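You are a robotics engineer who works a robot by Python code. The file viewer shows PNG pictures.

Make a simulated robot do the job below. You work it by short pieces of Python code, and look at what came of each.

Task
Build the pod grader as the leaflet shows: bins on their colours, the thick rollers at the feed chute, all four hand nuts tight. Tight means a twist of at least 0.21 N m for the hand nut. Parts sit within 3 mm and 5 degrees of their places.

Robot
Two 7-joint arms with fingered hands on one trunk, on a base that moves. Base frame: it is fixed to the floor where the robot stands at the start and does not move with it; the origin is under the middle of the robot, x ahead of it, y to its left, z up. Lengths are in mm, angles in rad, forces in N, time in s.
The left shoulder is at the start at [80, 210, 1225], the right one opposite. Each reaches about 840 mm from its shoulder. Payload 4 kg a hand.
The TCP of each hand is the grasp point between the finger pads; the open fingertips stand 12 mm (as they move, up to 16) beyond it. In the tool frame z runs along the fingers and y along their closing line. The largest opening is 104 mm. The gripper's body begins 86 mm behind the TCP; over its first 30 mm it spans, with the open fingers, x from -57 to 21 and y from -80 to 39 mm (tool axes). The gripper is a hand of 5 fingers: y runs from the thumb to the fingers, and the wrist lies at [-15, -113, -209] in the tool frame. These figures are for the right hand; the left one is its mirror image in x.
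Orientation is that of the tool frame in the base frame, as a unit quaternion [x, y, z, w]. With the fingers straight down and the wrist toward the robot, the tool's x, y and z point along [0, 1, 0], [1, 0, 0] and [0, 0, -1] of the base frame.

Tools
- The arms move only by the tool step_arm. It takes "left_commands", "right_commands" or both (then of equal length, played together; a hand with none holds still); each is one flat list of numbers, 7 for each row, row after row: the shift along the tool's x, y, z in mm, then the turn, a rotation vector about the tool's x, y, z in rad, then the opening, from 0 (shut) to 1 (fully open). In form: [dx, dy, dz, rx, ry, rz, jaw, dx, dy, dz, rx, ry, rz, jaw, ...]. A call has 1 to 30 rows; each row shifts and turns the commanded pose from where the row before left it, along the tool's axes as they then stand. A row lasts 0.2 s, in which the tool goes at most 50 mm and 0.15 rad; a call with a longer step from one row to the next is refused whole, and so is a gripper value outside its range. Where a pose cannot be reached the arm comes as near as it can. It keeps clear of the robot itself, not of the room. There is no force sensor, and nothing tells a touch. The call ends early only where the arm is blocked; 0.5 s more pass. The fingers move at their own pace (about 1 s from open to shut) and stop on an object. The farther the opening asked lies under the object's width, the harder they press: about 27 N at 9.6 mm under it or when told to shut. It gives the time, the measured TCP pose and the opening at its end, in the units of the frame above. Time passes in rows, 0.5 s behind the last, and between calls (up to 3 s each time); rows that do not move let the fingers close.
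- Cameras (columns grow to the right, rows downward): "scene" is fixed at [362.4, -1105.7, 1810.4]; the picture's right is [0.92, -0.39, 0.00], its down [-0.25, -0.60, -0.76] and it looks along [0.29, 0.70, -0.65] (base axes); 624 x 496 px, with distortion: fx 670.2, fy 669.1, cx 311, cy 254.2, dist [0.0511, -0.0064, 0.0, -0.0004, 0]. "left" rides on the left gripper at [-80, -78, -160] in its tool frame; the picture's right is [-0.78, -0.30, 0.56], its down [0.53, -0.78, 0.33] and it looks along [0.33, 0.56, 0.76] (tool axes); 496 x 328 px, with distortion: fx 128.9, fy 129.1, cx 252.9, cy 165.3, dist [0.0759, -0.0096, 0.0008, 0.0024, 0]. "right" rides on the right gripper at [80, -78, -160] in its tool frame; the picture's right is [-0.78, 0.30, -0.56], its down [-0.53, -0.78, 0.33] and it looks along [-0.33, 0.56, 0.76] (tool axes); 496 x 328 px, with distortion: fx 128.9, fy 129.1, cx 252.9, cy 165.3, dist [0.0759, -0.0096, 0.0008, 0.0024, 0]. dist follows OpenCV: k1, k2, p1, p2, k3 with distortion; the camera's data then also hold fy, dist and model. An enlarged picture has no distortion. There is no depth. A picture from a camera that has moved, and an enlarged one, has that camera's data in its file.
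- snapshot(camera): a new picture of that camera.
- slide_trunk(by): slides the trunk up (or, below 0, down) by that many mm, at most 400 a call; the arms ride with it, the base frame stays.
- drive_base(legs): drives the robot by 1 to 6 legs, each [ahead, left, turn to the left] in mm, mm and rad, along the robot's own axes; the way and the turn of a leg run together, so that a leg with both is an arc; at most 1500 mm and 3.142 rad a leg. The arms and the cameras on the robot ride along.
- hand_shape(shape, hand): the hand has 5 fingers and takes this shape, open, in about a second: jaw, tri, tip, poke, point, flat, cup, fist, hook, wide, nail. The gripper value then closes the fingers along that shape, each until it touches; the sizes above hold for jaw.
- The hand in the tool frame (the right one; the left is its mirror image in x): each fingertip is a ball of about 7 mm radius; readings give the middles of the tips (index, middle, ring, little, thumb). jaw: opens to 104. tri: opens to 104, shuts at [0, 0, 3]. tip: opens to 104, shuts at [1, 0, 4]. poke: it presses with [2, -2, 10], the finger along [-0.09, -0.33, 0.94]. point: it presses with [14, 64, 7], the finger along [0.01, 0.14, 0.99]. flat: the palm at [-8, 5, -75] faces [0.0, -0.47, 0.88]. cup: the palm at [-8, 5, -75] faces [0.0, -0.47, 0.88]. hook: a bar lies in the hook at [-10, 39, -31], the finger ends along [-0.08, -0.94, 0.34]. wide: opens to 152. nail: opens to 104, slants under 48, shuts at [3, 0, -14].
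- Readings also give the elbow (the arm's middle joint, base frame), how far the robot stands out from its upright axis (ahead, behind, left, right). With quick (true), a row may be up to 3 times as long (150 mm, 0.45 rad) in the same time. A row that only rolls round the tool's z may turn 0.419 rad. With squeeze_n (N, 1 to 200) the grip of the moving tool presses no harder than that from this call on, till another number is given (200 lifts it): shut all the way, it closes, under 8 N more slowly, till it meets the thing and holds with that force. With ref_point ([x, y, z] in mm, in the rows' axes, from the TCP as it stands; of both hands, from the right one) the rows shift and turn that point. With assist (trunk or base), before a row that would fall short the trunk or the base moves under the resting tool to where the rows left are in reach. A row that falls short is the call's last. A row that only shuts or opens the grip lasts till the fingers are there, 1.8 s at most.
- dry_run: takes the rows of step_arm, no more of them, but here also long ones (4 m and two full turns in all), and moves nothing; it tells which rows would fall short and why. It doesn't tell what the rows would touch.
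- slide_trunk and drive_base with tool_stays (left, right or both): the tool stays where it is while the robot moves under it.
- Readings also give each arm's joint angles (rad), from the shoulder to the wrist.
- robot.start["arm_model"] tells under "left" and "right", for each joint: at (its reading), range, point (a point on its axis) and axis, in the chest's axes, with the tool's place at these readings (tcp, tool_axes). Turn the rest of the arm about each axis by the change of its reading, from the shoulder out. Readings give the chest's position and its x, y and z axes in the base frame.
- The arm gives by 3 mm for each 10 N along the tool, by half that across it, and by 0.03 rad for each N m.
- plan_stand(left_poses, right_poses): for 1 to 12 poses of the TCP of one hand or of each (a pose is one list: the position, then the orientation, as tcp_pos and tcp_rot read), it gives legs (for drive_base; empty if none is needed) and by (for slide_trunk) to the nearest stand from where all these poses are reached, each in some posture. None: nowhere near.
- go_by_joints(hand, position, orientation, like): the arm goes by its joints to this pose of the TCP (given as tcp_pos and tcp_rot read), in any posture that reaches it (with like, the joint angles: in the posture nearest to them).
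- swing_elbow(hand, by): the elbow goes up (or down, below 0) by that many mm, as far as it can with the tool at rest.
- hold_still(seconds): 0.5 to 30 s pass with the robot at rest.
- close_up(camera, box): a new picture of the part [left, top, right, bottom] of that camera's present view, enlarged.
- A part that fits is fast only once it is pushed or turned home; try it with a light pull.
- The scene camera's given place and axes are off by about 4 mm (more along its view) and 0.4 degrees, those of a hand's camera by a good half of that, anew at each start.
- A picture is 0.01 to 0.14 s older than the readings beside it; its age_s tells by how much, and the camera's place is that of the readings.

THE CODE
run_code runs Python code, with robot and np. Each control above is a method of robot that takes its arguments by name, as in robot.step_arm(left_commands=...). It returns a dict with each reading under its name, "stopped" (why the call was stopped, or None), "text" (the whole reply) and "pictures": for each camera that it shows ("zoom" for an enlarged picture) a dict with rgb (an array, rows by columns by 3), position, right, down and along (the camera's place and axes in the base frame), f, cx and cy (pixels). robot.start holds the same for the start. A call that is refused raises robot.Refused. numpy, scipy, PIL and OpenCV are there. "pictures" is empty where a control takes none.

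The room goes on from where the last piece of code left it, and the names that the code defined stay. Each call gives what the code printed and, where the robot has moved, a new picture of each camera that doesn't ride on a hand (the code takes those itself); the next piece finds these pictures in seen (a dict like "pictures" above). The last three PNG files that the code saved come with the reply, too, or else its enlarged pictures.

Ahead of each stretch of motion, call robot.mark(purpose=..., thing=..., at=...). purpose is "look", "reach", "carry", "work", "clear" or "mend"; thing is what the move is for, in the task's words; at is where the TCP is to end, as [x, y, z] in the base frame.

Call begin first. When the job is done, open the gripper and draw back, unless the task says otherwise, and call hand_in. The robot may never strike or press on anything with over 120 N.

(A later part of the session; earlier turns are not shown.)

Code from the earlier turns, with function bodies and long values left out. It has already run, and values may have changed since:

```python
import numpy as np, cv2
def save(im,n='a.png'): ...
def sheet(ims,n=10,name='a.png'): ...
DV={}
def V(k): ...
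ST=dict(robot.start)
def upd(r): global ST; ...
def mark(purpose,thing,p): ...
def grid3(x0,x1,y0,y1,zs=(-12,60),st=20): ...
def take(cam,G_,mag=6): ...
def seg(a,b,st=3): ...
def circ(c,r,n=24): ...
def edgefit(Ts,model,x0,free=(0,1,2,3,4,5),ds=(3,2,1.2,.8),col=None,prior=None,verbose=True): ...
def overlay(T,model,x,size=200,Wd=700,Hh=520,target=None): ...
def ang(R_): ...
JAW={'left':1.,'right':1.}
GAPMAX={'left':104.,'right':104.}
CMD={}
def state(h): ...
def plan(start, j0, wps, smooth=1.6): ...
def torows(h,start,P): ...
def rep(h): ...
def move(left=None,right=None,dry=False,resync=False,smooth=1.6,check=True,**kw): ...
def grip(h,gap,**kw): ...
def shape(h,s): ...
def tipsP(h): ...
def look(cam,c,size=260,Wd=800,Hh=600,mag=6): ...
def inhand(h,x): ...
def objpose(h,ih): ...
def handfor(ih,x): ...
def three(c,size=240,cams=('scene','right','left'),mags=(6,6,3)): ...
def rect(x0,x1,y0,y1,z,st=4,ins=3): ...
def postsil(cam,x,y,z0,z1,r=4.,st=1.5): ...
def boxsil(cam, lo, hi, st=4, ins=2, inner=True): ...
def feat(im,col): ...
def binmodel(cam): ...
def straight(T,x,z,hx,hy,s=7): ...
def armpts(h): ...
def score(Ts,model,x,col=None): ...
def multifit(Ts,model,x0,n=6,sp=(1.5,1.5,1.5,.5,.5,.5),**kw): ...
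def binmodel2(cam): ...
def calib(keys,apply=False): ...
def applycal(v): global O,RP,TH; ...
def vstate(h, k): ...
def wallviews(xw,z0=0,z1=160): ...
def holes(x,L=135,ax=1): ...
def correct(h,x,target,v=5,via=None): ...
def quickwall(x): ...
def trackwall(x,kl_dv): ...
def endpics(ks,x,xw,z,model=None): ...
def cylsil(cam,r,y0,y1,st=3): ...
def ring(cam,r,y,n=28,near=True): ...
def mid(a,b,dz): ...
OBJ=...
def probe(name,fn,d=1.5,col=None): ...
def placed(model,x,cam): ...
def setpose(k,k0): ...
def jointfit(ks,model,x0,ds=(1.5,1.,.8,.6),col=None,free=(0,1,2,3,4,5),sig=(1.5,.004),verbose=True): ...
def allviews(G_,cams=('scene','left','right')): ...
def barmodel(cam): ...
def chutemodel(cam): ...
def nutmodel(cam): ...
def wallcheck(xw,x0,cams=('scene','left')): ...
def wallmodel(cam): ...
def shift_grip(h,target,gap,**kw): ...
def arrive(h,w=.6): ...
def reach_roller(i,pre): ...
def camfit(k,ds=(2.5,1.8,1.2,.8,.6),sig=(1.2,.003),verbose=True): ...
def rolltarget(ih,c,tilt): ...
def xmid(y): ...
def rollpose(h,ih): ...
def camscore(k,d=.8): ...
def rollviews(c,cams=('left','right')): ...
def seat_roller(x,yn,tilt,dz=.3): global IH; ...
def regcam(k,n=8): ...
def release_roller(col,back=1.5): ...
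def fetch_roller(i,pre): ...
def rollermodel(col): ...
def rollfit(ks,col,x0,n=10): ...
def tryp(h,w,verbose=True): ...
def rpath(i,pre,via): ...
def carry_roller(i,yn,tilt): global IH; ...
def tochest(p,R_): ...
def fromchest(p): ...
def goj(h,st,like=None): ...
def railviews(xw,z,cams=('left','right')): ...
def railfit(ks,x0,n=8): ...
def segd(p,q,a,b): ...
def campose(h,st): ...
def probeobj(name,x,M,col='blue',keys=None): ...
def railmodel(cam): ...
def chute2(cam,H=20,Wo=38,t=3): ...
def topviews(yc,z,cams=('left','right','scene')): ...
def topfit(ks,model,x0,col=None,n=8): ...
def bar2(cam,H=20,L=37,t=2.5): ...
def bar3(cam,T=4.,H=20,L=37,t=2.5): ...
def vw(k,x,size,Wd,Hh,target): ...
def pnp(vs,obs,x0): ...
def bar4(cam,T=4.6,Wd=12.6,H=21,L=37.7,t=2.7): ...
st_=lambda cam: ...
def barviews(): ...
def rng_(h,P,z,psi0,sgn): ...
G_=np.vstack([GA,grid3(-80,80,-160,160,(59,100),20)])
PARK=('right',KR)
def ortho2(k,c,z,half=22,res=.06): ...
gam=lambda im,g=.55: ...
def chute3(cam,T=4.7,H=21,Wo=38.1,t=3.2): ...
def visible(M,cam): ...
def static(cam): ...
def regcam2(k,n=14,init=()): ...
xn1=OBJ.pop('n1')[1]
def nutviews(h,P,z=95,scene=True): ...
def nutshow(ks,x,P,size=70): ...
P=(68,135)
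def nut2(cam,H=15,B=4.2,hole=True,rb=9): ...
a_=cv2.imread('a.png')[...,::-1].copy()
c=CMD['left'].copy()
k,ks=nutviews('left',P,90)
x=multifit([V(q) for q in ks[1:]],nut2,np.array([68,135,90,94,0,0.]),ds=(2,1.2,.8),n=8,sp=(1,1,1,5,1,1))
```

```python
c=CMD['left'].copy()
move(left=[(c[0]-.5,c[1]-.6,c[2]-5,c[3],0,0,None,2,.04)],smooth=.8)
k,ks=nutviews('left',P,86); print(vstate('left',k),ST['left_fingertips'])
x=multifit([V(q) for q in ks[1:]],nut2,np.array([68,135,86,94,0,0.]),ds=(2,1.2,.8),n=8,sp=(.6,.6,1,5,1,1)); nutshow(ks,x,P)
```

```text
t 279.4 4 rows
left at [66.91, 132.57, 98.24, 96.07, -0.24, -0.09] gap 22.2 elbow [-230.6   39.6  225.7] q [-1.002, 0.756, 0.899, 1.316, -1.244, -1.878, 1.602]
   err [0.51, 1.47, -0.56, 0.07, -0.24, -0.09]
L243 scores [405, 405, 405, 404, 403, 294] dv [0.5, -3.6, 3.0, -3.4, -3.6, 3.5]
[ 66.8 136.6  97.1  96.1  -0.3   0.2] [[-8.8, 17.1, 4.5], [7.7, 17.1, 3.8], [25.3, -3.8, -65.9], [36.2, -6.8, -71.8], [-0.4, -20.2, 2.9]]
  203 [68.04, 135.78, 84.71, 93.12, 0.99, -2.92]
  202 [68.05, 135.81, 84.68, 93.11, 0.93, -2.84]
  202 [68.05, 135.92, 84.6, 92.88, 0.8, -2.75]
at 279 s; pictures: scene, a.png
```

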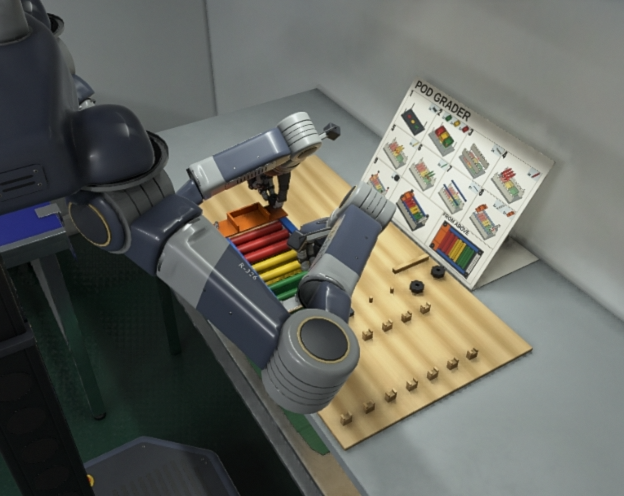

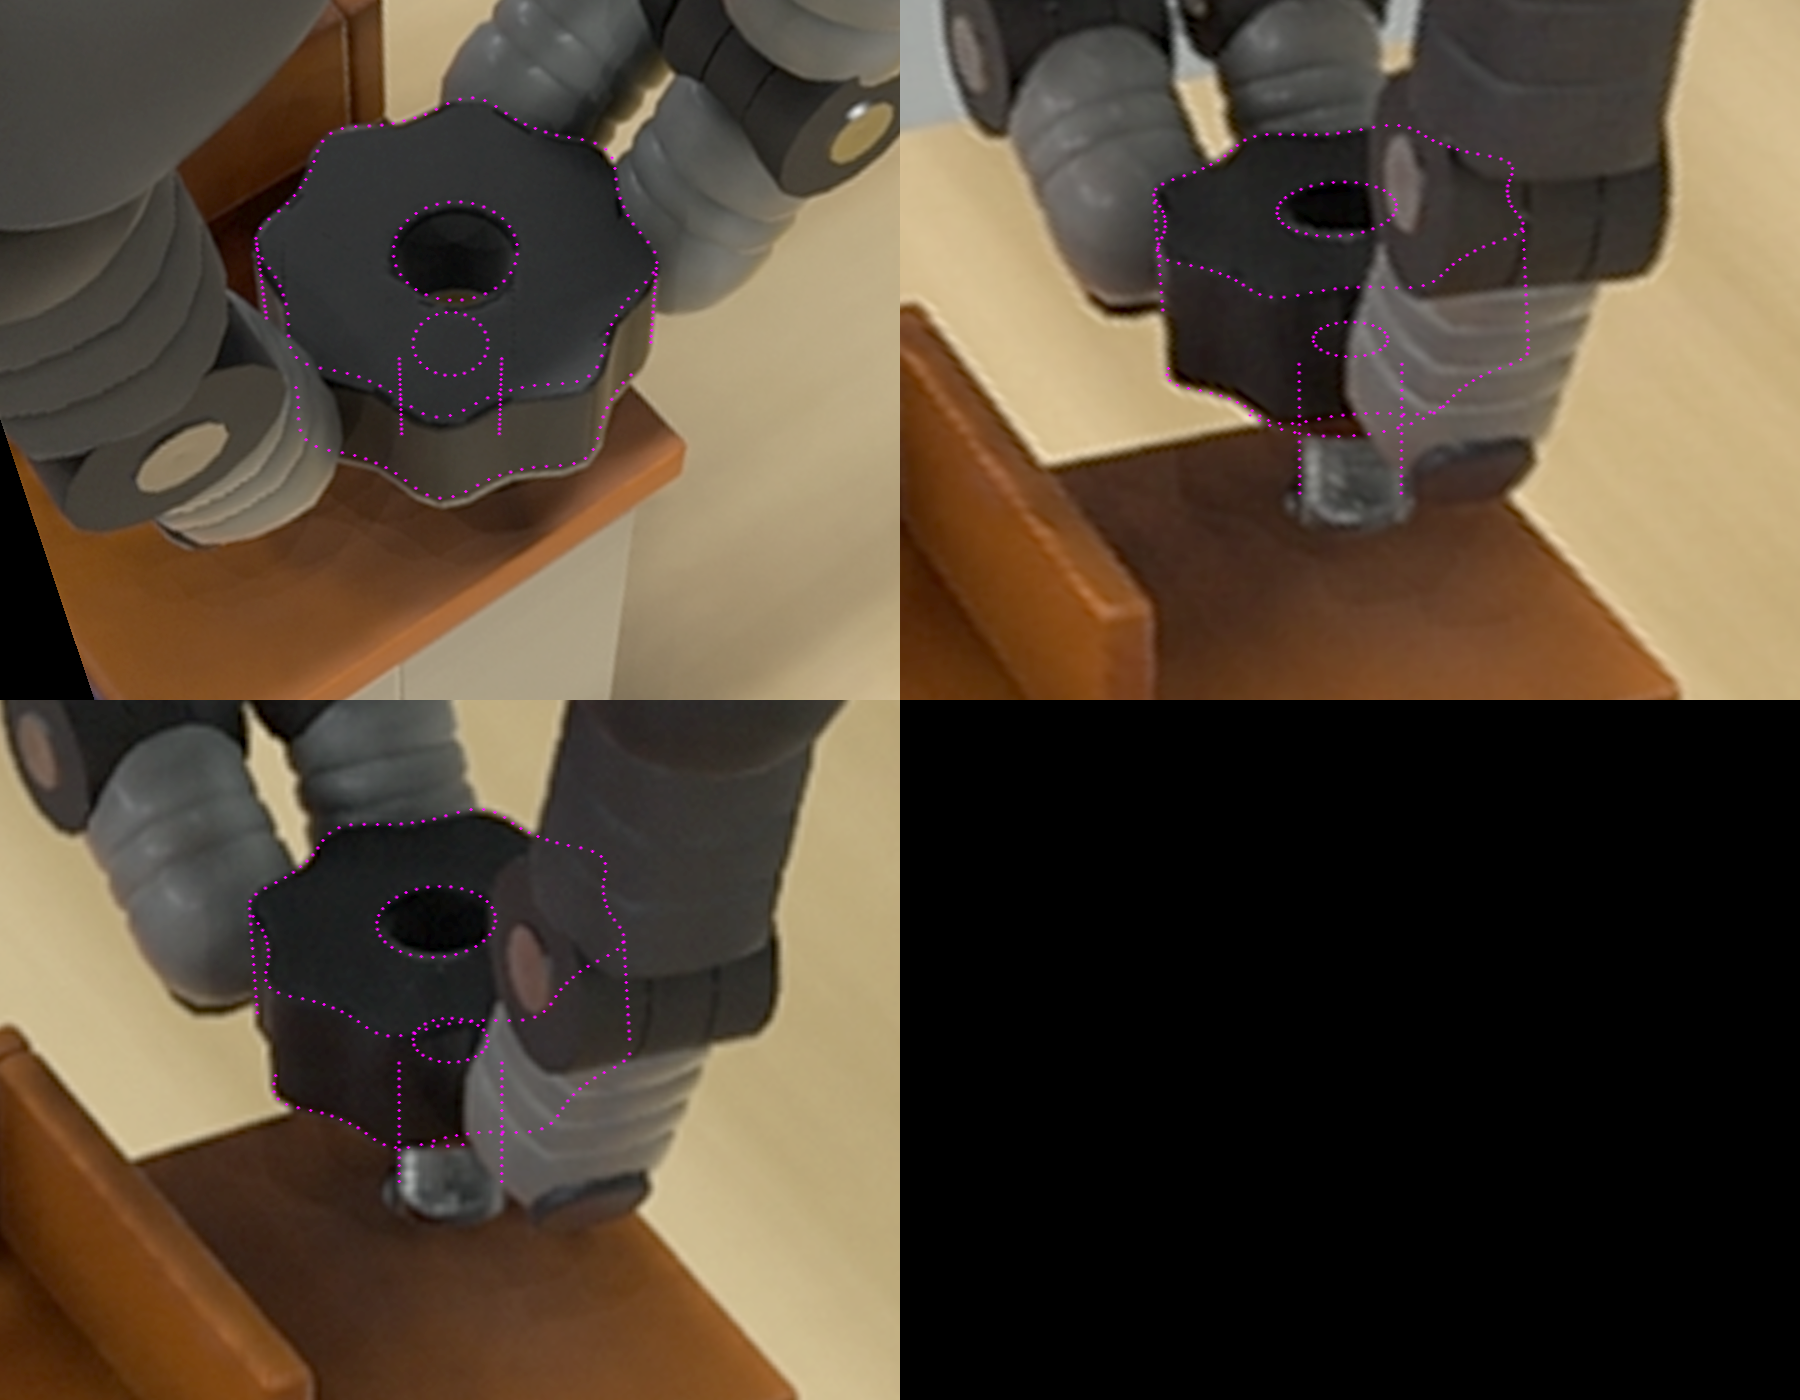

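```python
c=CMD['left'].copy()
move(left=[(c[0]+.1,c[1]-.2,c[2]-4,c[3],0,0,None,2,.04)],smooth=.8)
k,ks=nutviews('left',P,82); print(vstate('left',k),ST['left_fingertips'])
x=multifit([V(q) for q in ks[1:]],nut2,np.array([68,135,82,94,0,0.]),ds=(2.5,1.5,.8),n=8,sp=(.6,.6,1.5,5,1,1)); nutshow(ks,x,P)
```

```text
t 280.3 3 rows
left at [66.1, 132.59, 93.34, 95.95, -0.24, -0.09] gap 20.9 elbow [-229.7   31.2  228.5] q [-1.033, 0.78, 0.972, 1.306, -1.292, -1.836, 1.602]
   err [-0.4, 1.69, -1.46, -0.05, -0.24, -0.09]
L247 scores [396, 395, 393, 389, 388, 179] dv [1.7, -3.9, 4.0, -8.1, -9.4, 9.2]
[ 65.3 136.5  91.5  96.   -0.5   0.8] [[-8.6, 18.0, 3.4], [7.7, 17.1, 3.8], [25.3, -3.8, -65.9], [36.2, -6.8, -71.8], [-1.0, -20.0, 2.3]]
  203 [68.91, 136.62, 79.38, 96.13, 0.36, -1.19]
  203 [68.94, 136.69, 79.34, 96.26, 0.34, -1.22]
  203 [68.93, 136.67, 79.35, 96.03, 0.35, -1.24]
at 280 s; pictures: scene, a.png
```

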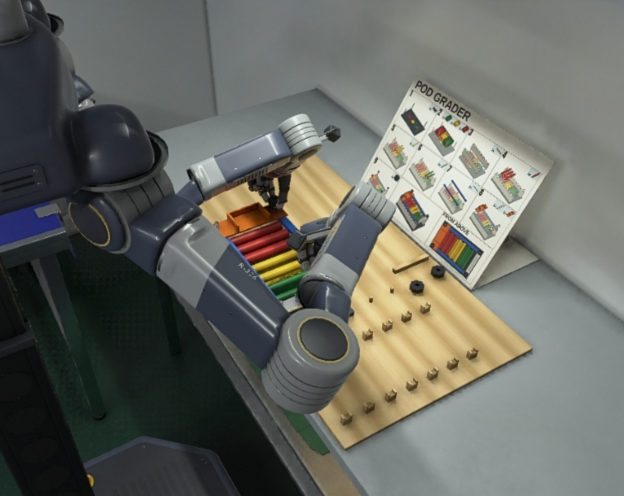

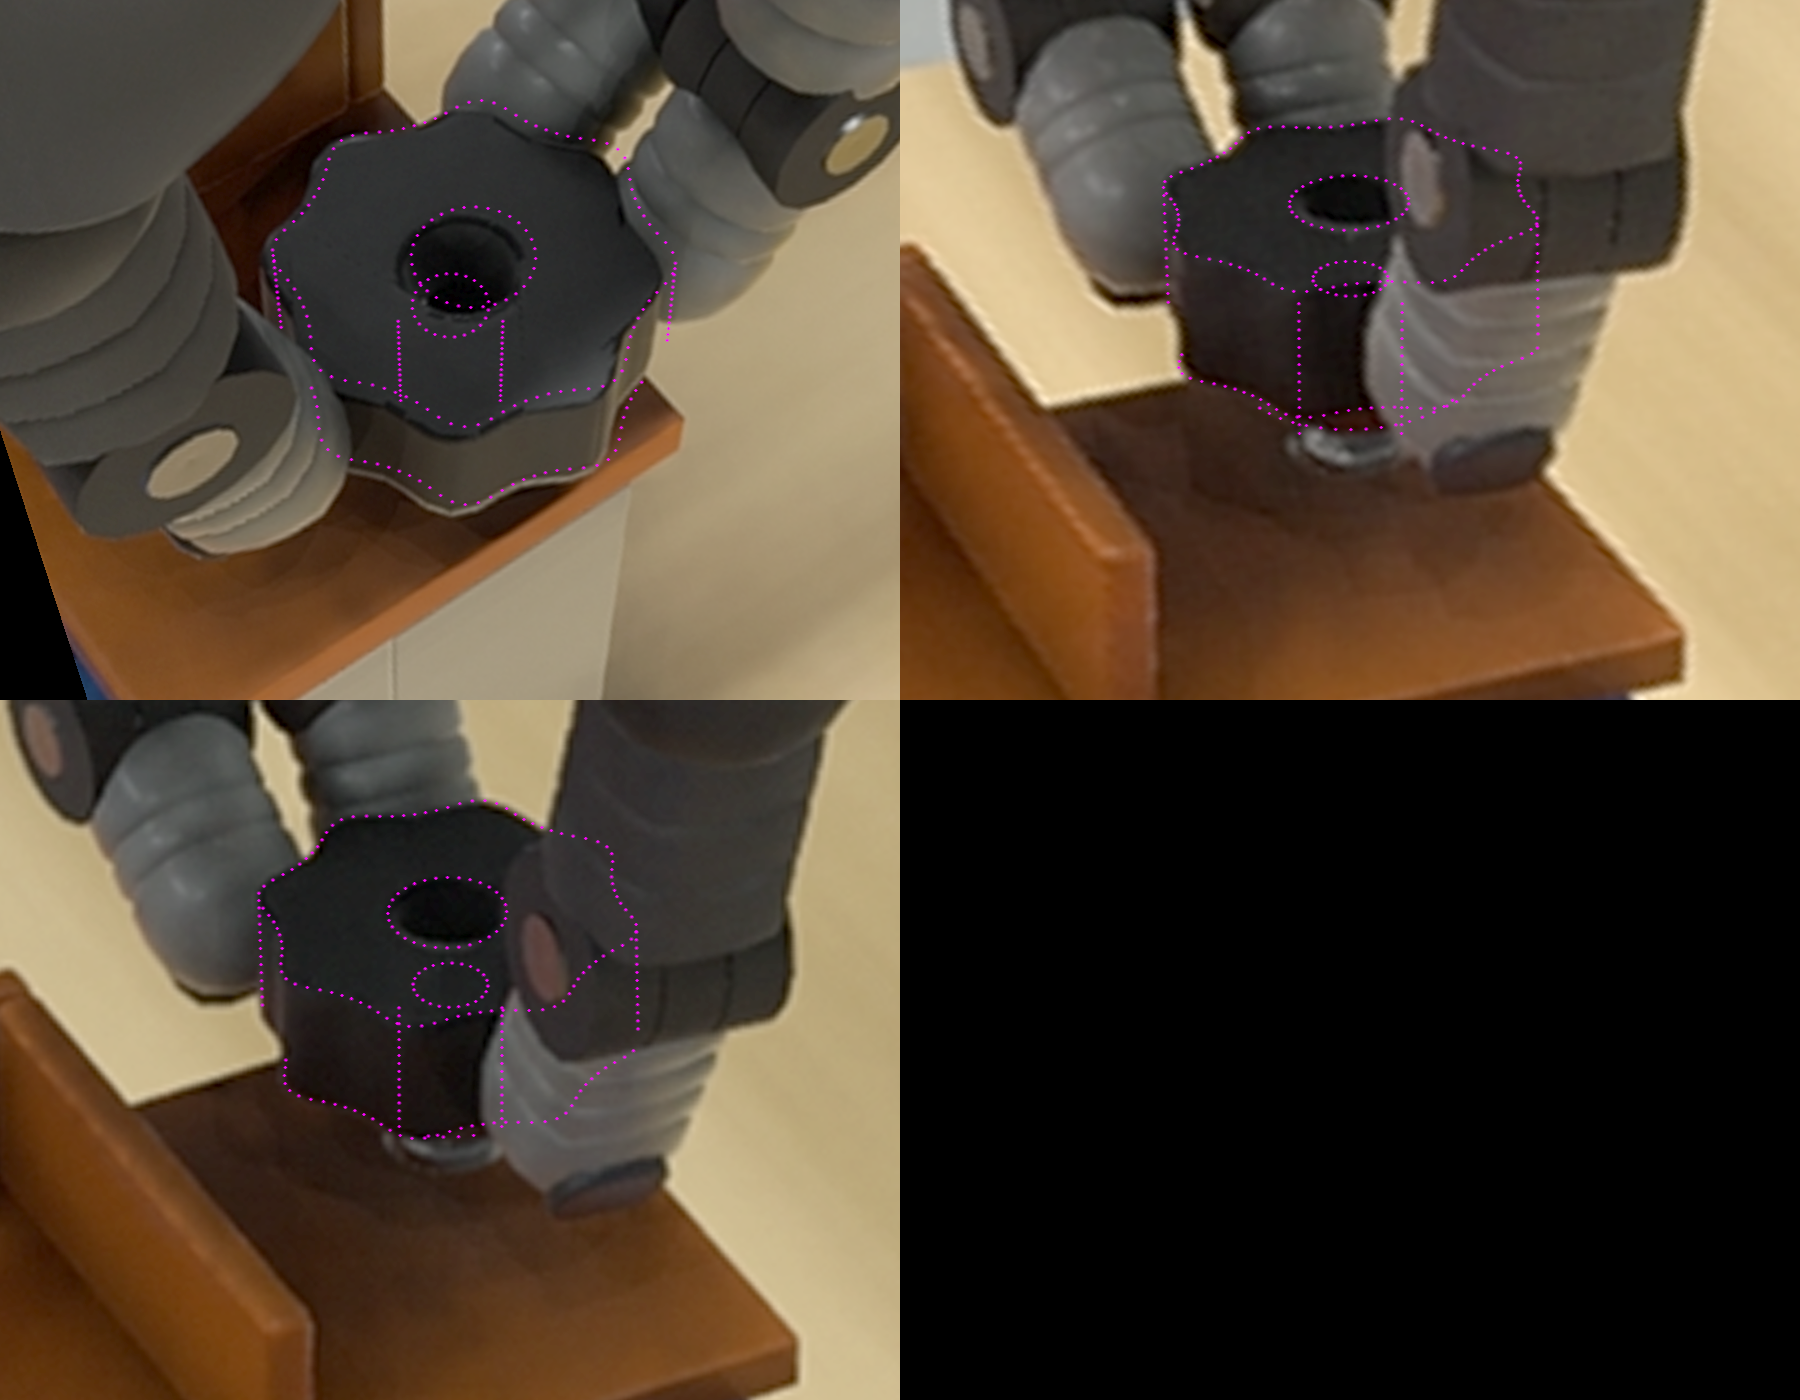

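```python
def nutz(ks,P,z0,yaw0,n=8,sp=1.5):
    return multifit([V(q) for q in ks],nut2,np.array([*P,z0,yaw0,0,0.]),ds=(2.5,1.5,.8),n=n,sp=(0,0,sp,10,0,0),free=(2,3))
x=nutz(ks[1:],P,81,95)
c=CMD['left'].copy()
move(left=[(c[0],c[1],c[2]-4,c[3],0,0,None,2,.04)],smooth=.8)
k,ks=nutviews('left',P,78); print(vstate('left',k),ST['left_fingertips'])
x=nutz(ks[1:],P,78,95); nutshow(ks,x,P)
```

```text
176 [68.0, 135.0, 80.41, 95.91, 0.0, 0.0]
  176 [68.0, 135.0, 80.4, 96.02, 0.0, 0.0]
  176 [68.0, 135.0, 80.41, 96.05, 0.0, 0.0]
t 281.3 3 rows
left at [66.53, 132.73, 93.14, 96.07, -0.04, -0.34] gap 21.9 elbow [-228.4   30.3  230.3] q [-1.031, 0.778, 0.972, 1.3, -1.29, -1.833, 1.609]
   err [0.03, 1.83, 2.34, 0.07, -0.04, -0.34]
L251 scores [392, 392, 392, 392, 391, 223] dv [-0.3, -1.6, 0.4, -2.2, -0.6, 2.9]
[ 66.5 134.   93.6  96.   -0.2  -0.2] [[-8.6, 18.0, 3.4], [9.1, 16.6, 3.9], [25.3, -3.8, -65.9], [36.2, -6.8, -71.8], [0.2, -18.8, 3.3]]
  171 [68.0, 135.0, 80.44, 96.52, 0.0, 0.0]
  171 [68.0, 135.0, 80.45, 96.44, 0.0, 0.0]
  170 [68.0, 135.0, 80.45, 97.53, 0.0, 0.0]
at 281 s; pictures: scene, a.png
```

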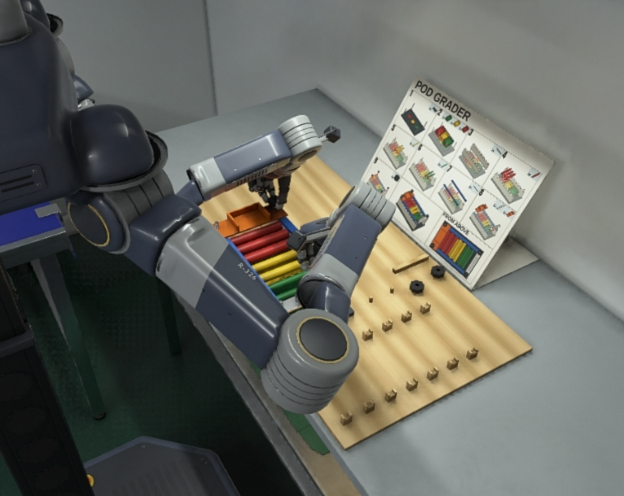

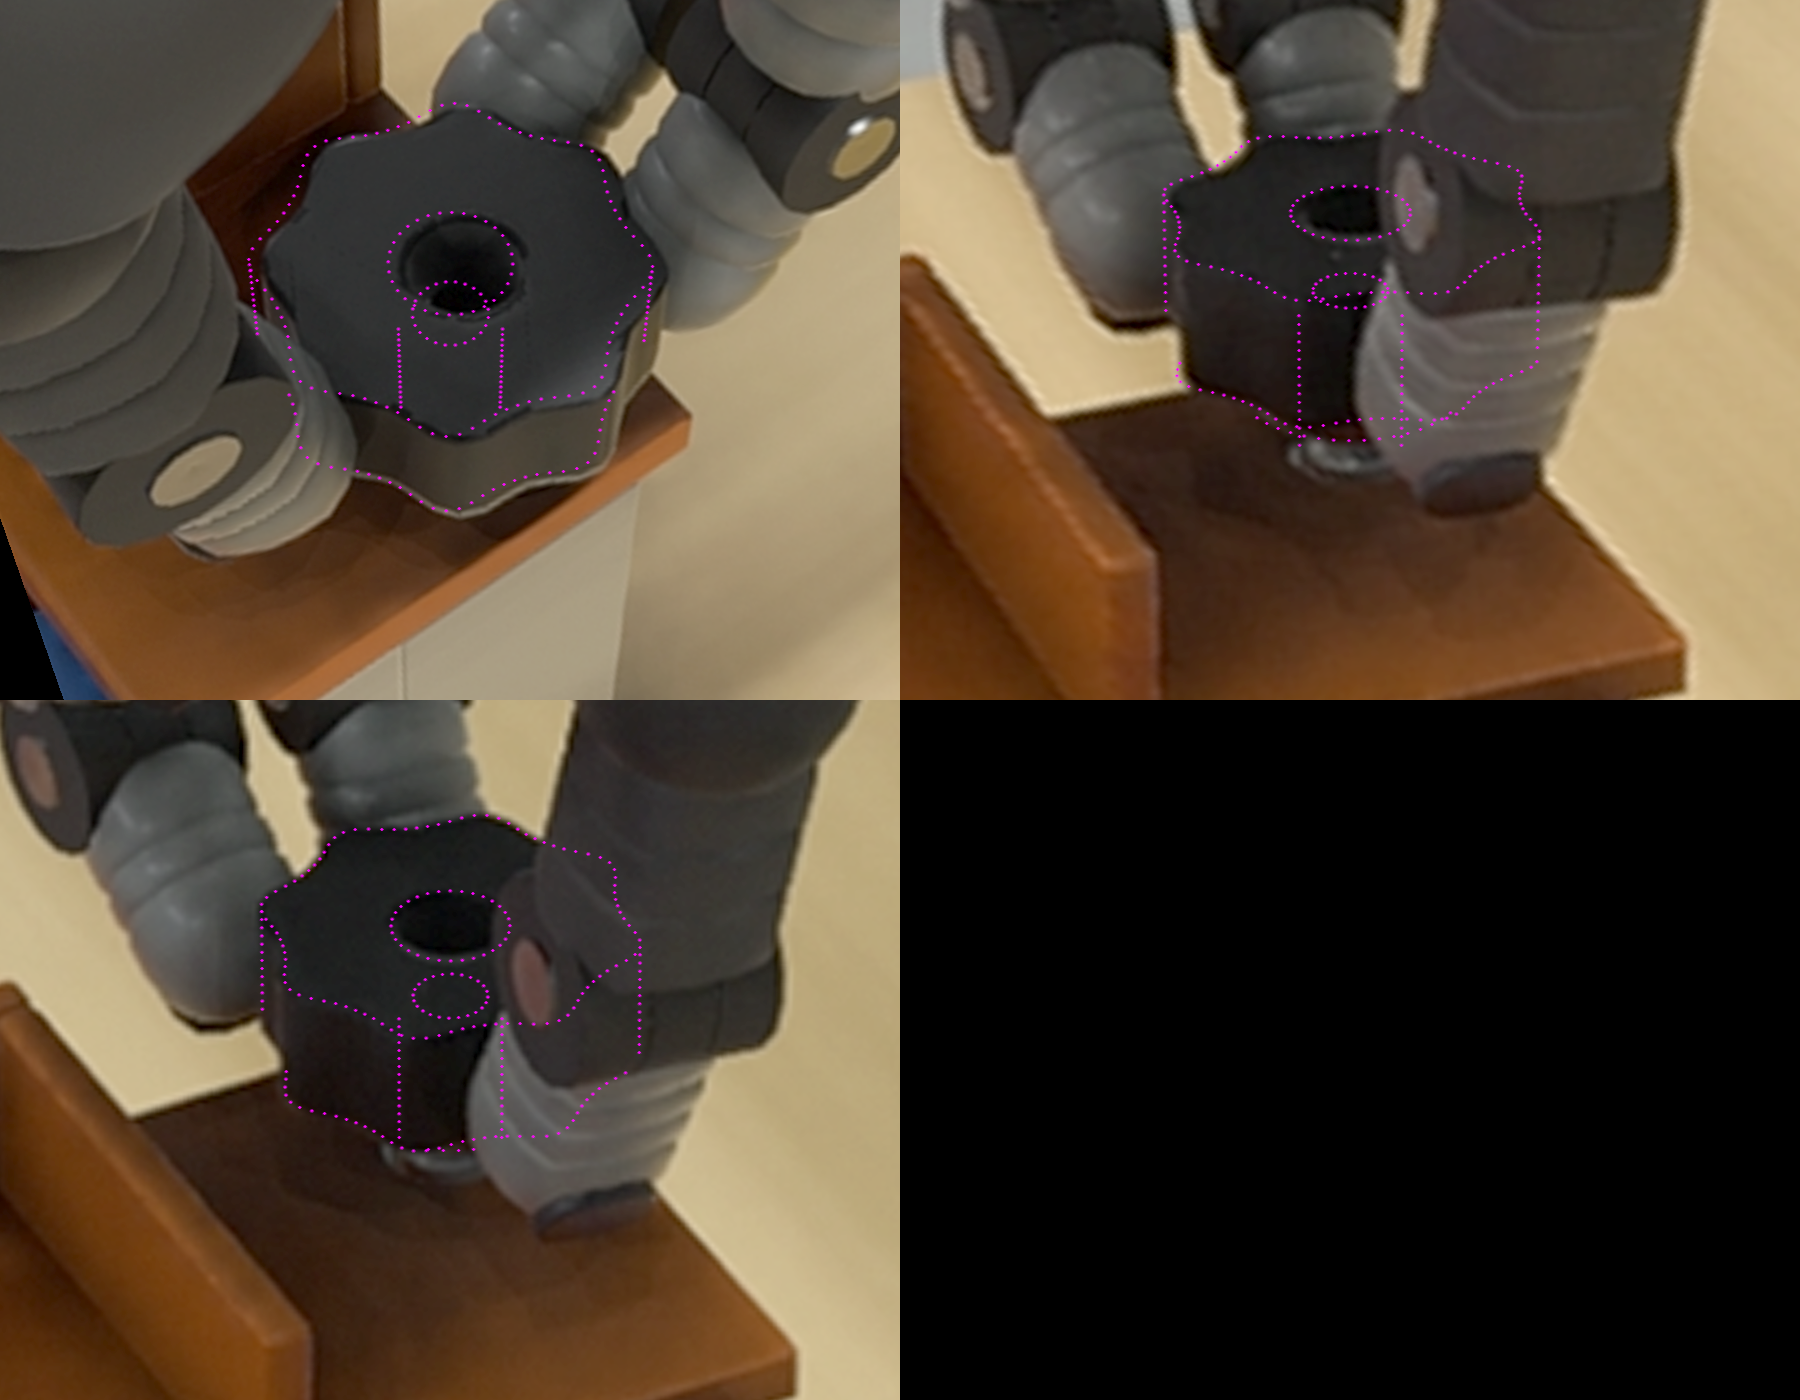

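```python
Rz2=lambda a: np.array([[np.cos(np.radians(a)),-np.sin(np.radians(a))],[np.sin(np.radians(a)),np.cos(np.radians(a))]])
WAN={'left':[np.array([-.2,2.8]),np.array([1.3,-1.7])]}
def hub(h,P,psi): c_,e_=WAN[h]; return np.array(P)-c_-Rz2(psi)@e_
def turnpath(h,P,p0,p1,z0,z1,rate=8.5,ramp=2):
    # angle profile with short ramps; rows of at most `rate` degrees
    D=abs(p1-p0); n=int(np.ceil(D/rate))+ramp-1
    while True:
        v=np.minimum(np.minimum((np.arange(n)+1)/ramp,(n-np.arange(n))/ramp),1); 
        if D/v.sum()<=rate: break
        n+=1
    u=np.cumsum(v)/v.sum(); return np.array([[*hub(h,P,p0+(p1-p0)*a),z0+(z1-z0)*a,p0+(p1-p0)*a,0,0] for a in u])
def play(paths,check=True,**kw):
    n=max(len(p) for p in paths.values()); PP={h:np.vstack([p]+[p[-1:]]*(n-len(p))) for h,p in paths.items()}
    nc=int(np.ceil(n/30)); cuts=np.linspace(0,n,nc+1).round().astype(int)
    if check:
        idx=np.unique(np.linspace(0,n-1,min(n,30)).round().astype(int))
        d=robot.dry_run(**{h+'_commands':torows(h,CMD[h],PP[h][idx]) for h in PP})
        if 'every row is in reach' not in d['text']: print(d['text']); raise RuntimeError('not in reach')
    for a,b in zip(cuts[:-1],cuts[1:]):
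        r=upd(robot.step_arm(**{h+'_commands':torows(h,CMD[h],PP[h][a:b]) for h in PP},**kw))
        for h in PP: CMD[h]=PP[h][b-1,:6].copy(); JAW[h]=PP[h][b-1,6]
        if r.get('stopped'): print(r['text']); raise RuntimeError('stopped')
    print('t',ST['time'],n,'rows')
    for h in PP: rep(h); print('   tips',[ST[h+'_fingertips'][i] for i in(0,1,4)])
wj=lambda p,j: np.c_[p,np.full(len(p),j)]
print(CMD['left'],hub('left',P,96))
mark('work','hand nut',[68,135,91])
pp=turnpath('left',P,96,-24,91.3,91.3)
play({'left':wj(pp,0)})
k,ks=nutviews('left',P,80); print(vstate('left',k))
x=nutz(ks[1:],P,80,96.5-120); nutshow(ks,x,P)
```

```text
[ 66.5 130.9  90.8  96.    0.    0. ] [ 66.6 130.7]
t 284.9 16 rows
left at [69.21, 136.58, 92.34, -23.73, 0.5, -0.1] gap 22.1 elbow [-293.8  148.4  158. ] q [-0.932, 0.264, 1.004, 1.869, 0.099, -1.436, -0.524]
   err [1.51, 2.3, 1.04, 0.27, 0.5, -0.1]
   tips [[-8.6, 18.0, 3.4], [9.1, 16.6, 3.9], [0.2, -18.8, 3.3]]
L255 scores [988, 987, 987, 987, 987, 743] dv [-0.6, -0.1, 0.9, -0.2, 6.5, -1.5]
[ 69.4 136.2  91.3 -23.8   0.3  -0.4]
  231 [68.0, 135.0, 79.88, -19.63, 0.0, 0.0]
  229 [68.0, 135.0, 79.9, -21.2, 0.0, 0.0]
  229 [68.0, 135.0, 79.87, -19.1, 0.0, 0.0]
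at 285 s; pictures: scene, a.png
```

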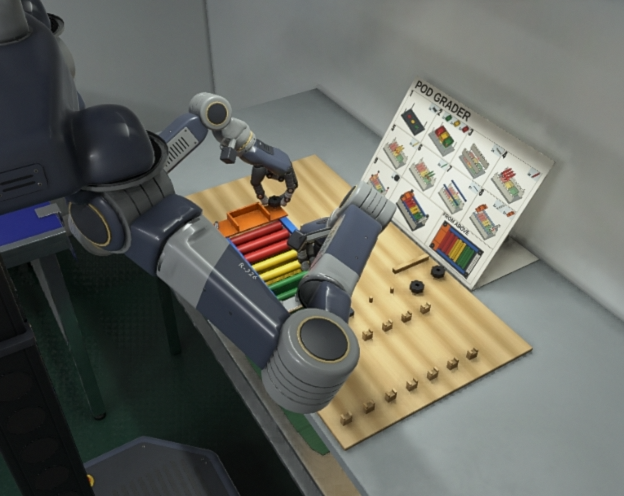

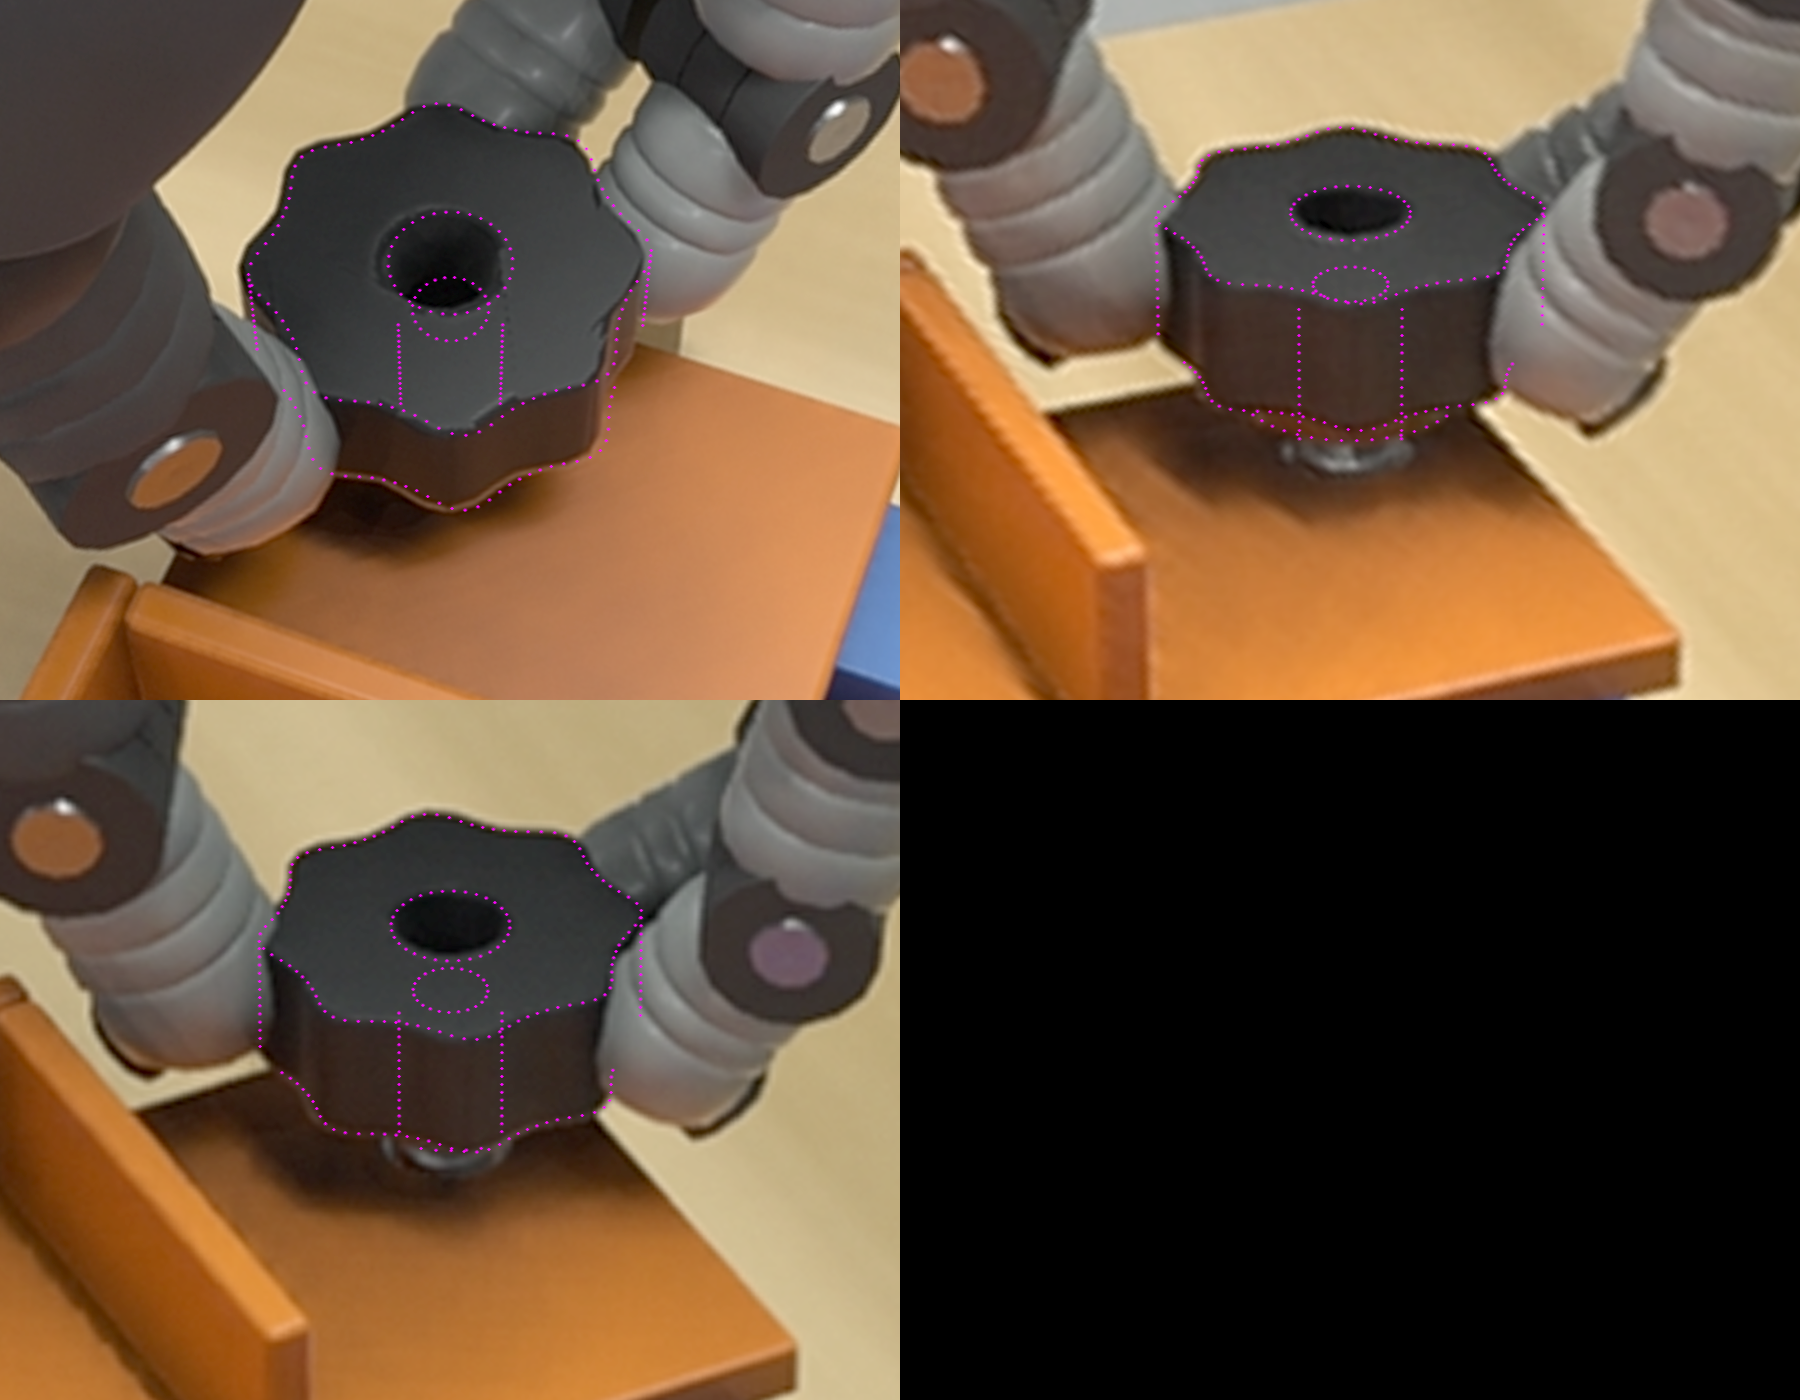

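```python
pp=turnpath('left',P,-24,-154,91.3,91.0)
play({'left':wj(pp,0)})
k,ks=nutviews('left',P,80); print(vstate('left',k))
x=nutz(ks[1:],P,79.5,-150); nutshow(ks,x,P)
```

```text
t 288.7 17 rows
left at [69.31, 132.42, 91.74, -153.84, 0.05, 0.15] gap 23.0 elbow [-94.3 297.7 271.3] q [0.293, 0.969, -0.935, 0.923, 1.257, -2.016, -2.154]
   err [-0.8, 1.18, 0.74, 0.16, 0.05, 0.15]
   tips [[-8.9, 16.8, 4.1], [8.9, 17.0, 2.8], [0.8, -20.4, 2.0]]
L259 scores [754, 754, 753, 750, 697, 650, 562, 561, 561, 561, 308] dv [3.3, -4.9, 0.9, -11.2, -3.5, -8.4]
[  66.3  135.    90.6 -153.    -0.2    0.2]
  190 [68.0, 135.0, 79.3, -148.21, 0.0, 0.0]
  188 [68.0, 135.0, 79.3, -149.48, 0.0, 0.0]
  187 [68.0, 135.0, 79.32, -148.67, 0.0, 0.0]
at 289 s; pictures: scene, a.png
```

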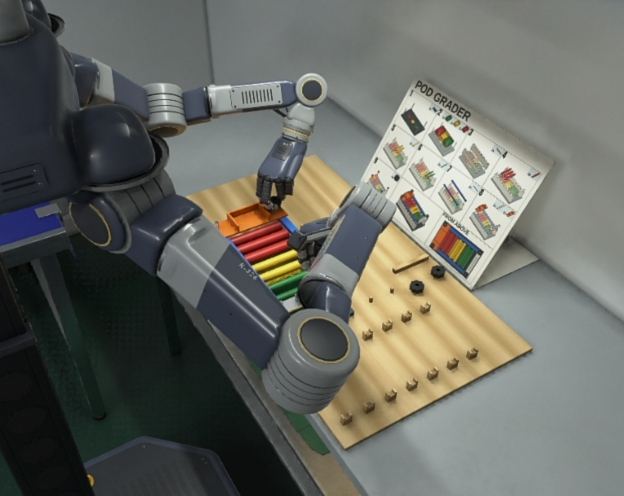

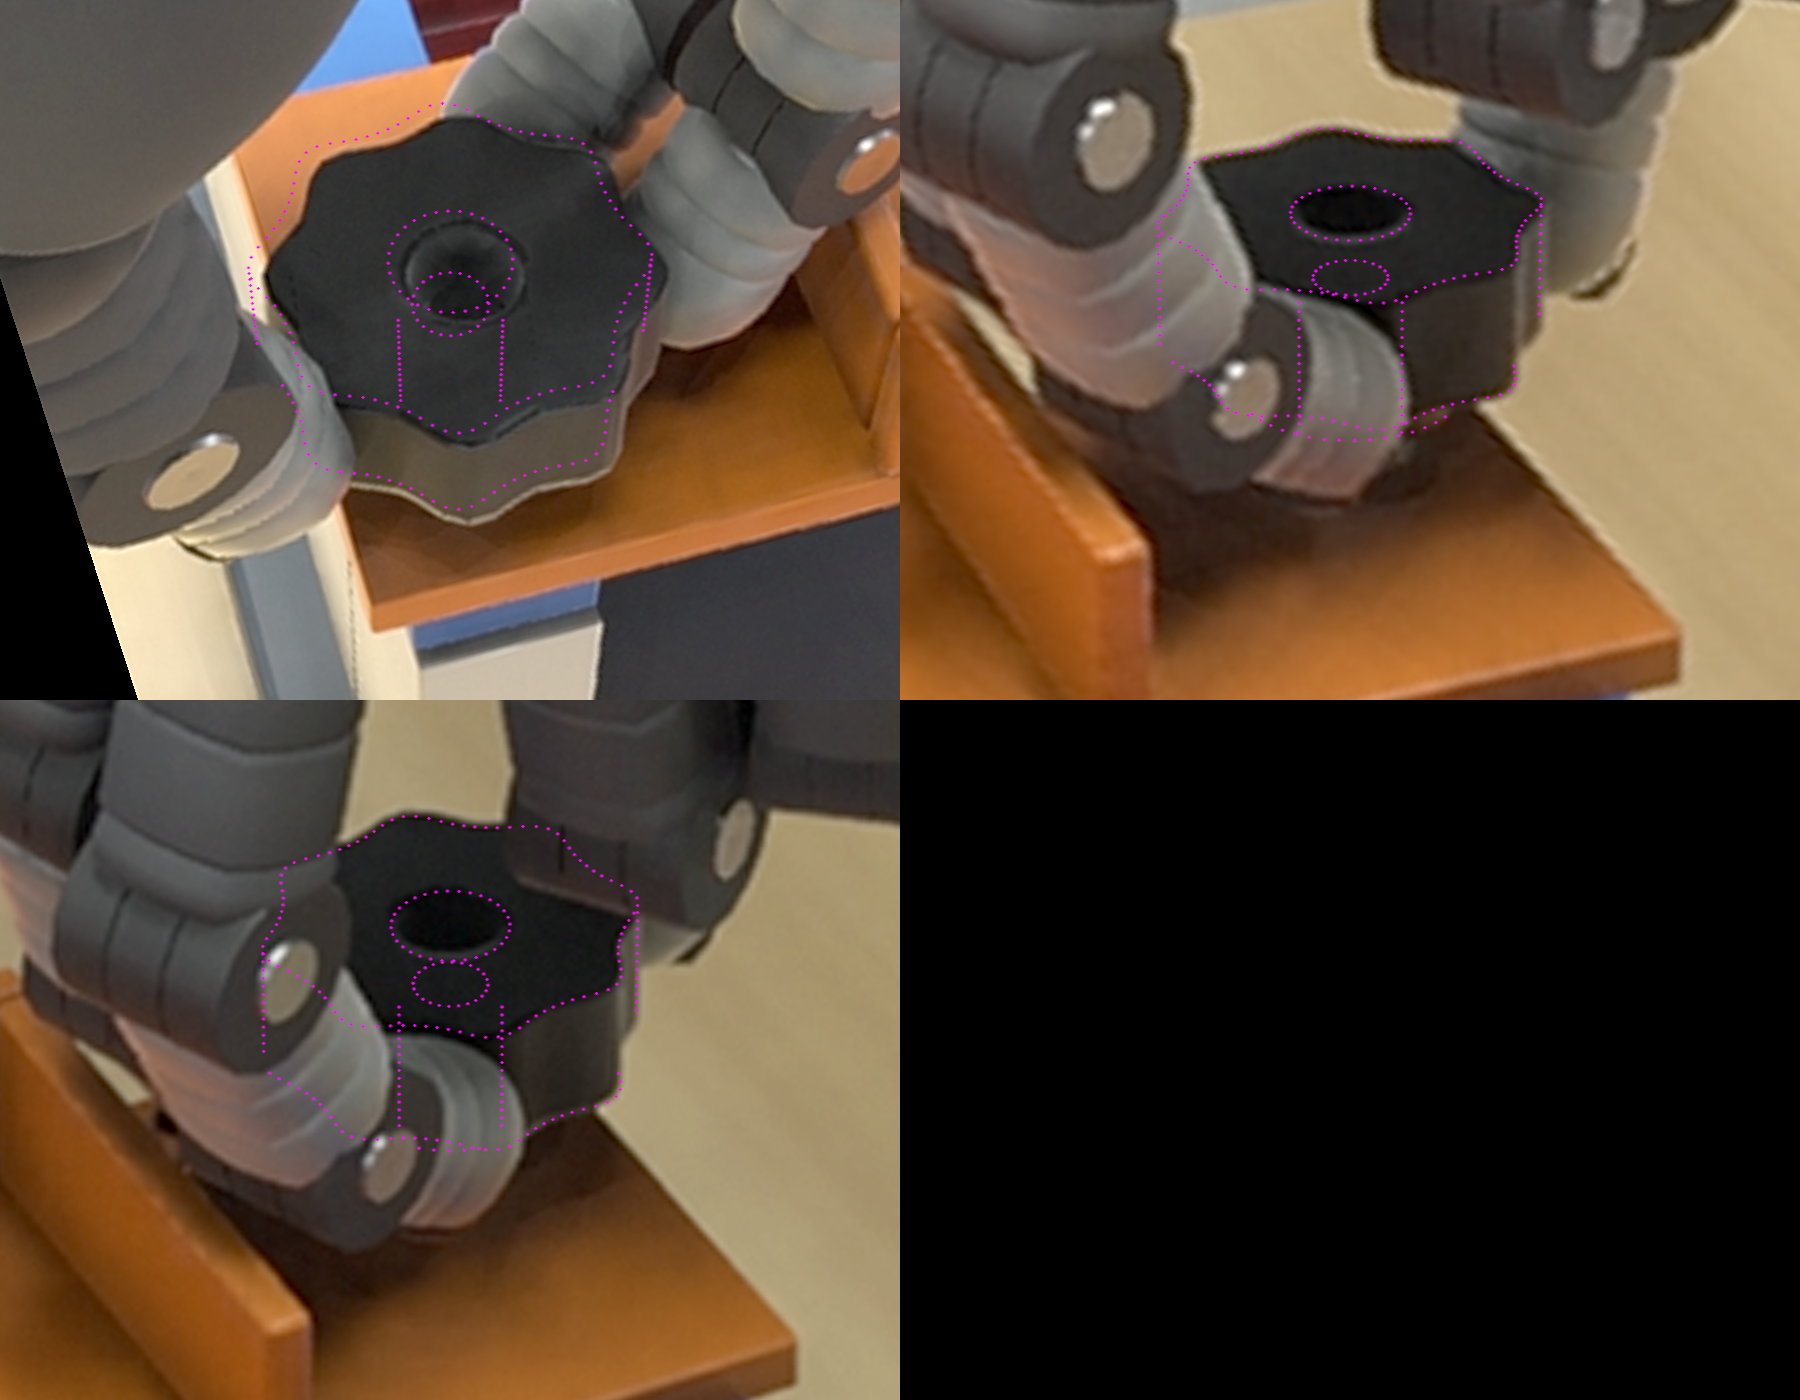

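```python
def backpath(h,P,p1,z1,gap=36,lift=13,fast=.36):
    # open, lift, roll back (pure rolls in the middle), come down, shut
    s=CMD[h].copy(); j=gap/GAPMAX[h]; p0=s[3]; zt=max(s[2],z1)+lift; a=8.4
    m=(s[:2]+hub(h,P,p1))/2; R_=[np.r_[s,j]]
    R_+=[np.r_[s[:2],s[2]+.5*(zt-s[2]),p0+3,0,0,j],np.r_[m,zt,p0+3+a,0,0,j]]
    q0=p0+3+a; q1=p1-(a+5+1.5); n=max(1,int(np.ceil(np.radians(q1-q0)/fast))); 
    v=np.ones(n+1); v[0]=v[-1]=.7; u=np.cumsum(v)/v.sum()
    R_+=[np.r_[m,zt,q0+(q1-q0)*t,0,0,j] for t in u]; e=hub(h,P,p1)
    R_+=[np.r_[e,zt-.15*(zt-z1),q1+a,0,0,j],np.r_[e,zt-.6*(zt-z1),q1+a+5,0,0,j],np.r_[e,z1,p1,0,0,j],np.r_[e,z1,p1,0,0,j]]
    return np.array(R_)
def centre(h):
    T=np.array(ST[h+'_fingertips']); a,b,t=T[0],T[1],T[4]; A=np.array([2*(a[:2]-t[:2]),2*(b[:2]-t[:2])]); c=np.linalg.solve(A,[a[:2]@a[:2]-t[:2]@t[:2],b[:2]@b[:2]-t[:2]@t[:2]]); return c,np.linalg.norm(c-t[:2])
mark('work','hand nut',[68,135,93.5])
bp=backpath('left',P,112,93.8)
play({'left':bp})
grip('left',0,squeeze_n=10); print(centre('left'))
k,ks=nutviews('left',P,80); print(vstate('left',k))
x=nutz(ks[1:],P,79.3,-148.2); nutshow(ks,x,P)
```

```text
t 294.6 20 rows
left at [67.4, 129.67, 93.14, 111.83, -0.17, -0.19] gap 36.6 elbow [-203.2   37.7  239.7] q [-0.906, 0.826, 0.887, 1.169, -1.234, -1.981, 1.868]
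   err [0.29, -0.69, -0.66, -0.17, -0.17, -0.19]
   tips [[-8.8, 25.0, 3.7], [7.7, 25.6, 4.6], [-0.6, -26.0, 3.4]]
left at [66.24, 130.75, 93.34, 111.72, -0.17, -0.19] gap 19.9 elbow [-203.2   37.7  239.7] q [-0.906, 0.826, 0.885, 1.171, -1.234, -1.981, 1.866]
   err [-0.87, 0.39, -0.46, -0.28, -0.17, -0.19]
   tips [[-8.8, 18.7, 4.6], [8.6, 15.6, 4.0], [24.9, -6.7, -59.6], [36.7, -8.8, -66.2], [0.1, -18.3, 2.4]]
(array([-3.1,  0.5]), np.float64(19.073540548427182))
L263 scores [405, 404, 403, 403, 393, 390, 386, 185] dv [1.1, -5.1, 3.5, -9.0, -2.7, -0.3]
[ 65.8 135.1  91.7 112.1  -0.5   0.1]
  162 [68.0, 135.0, 79.95, -151.15, 0.0, 0.0]
  161 [68.0, 135.0, 79.93, -151.34, 0.0, 0.0]
  159 [68.0, 135.0, 79.96, -150.72, 0.0, 0.0]
at 296 s; pictures: scene, a.png
```

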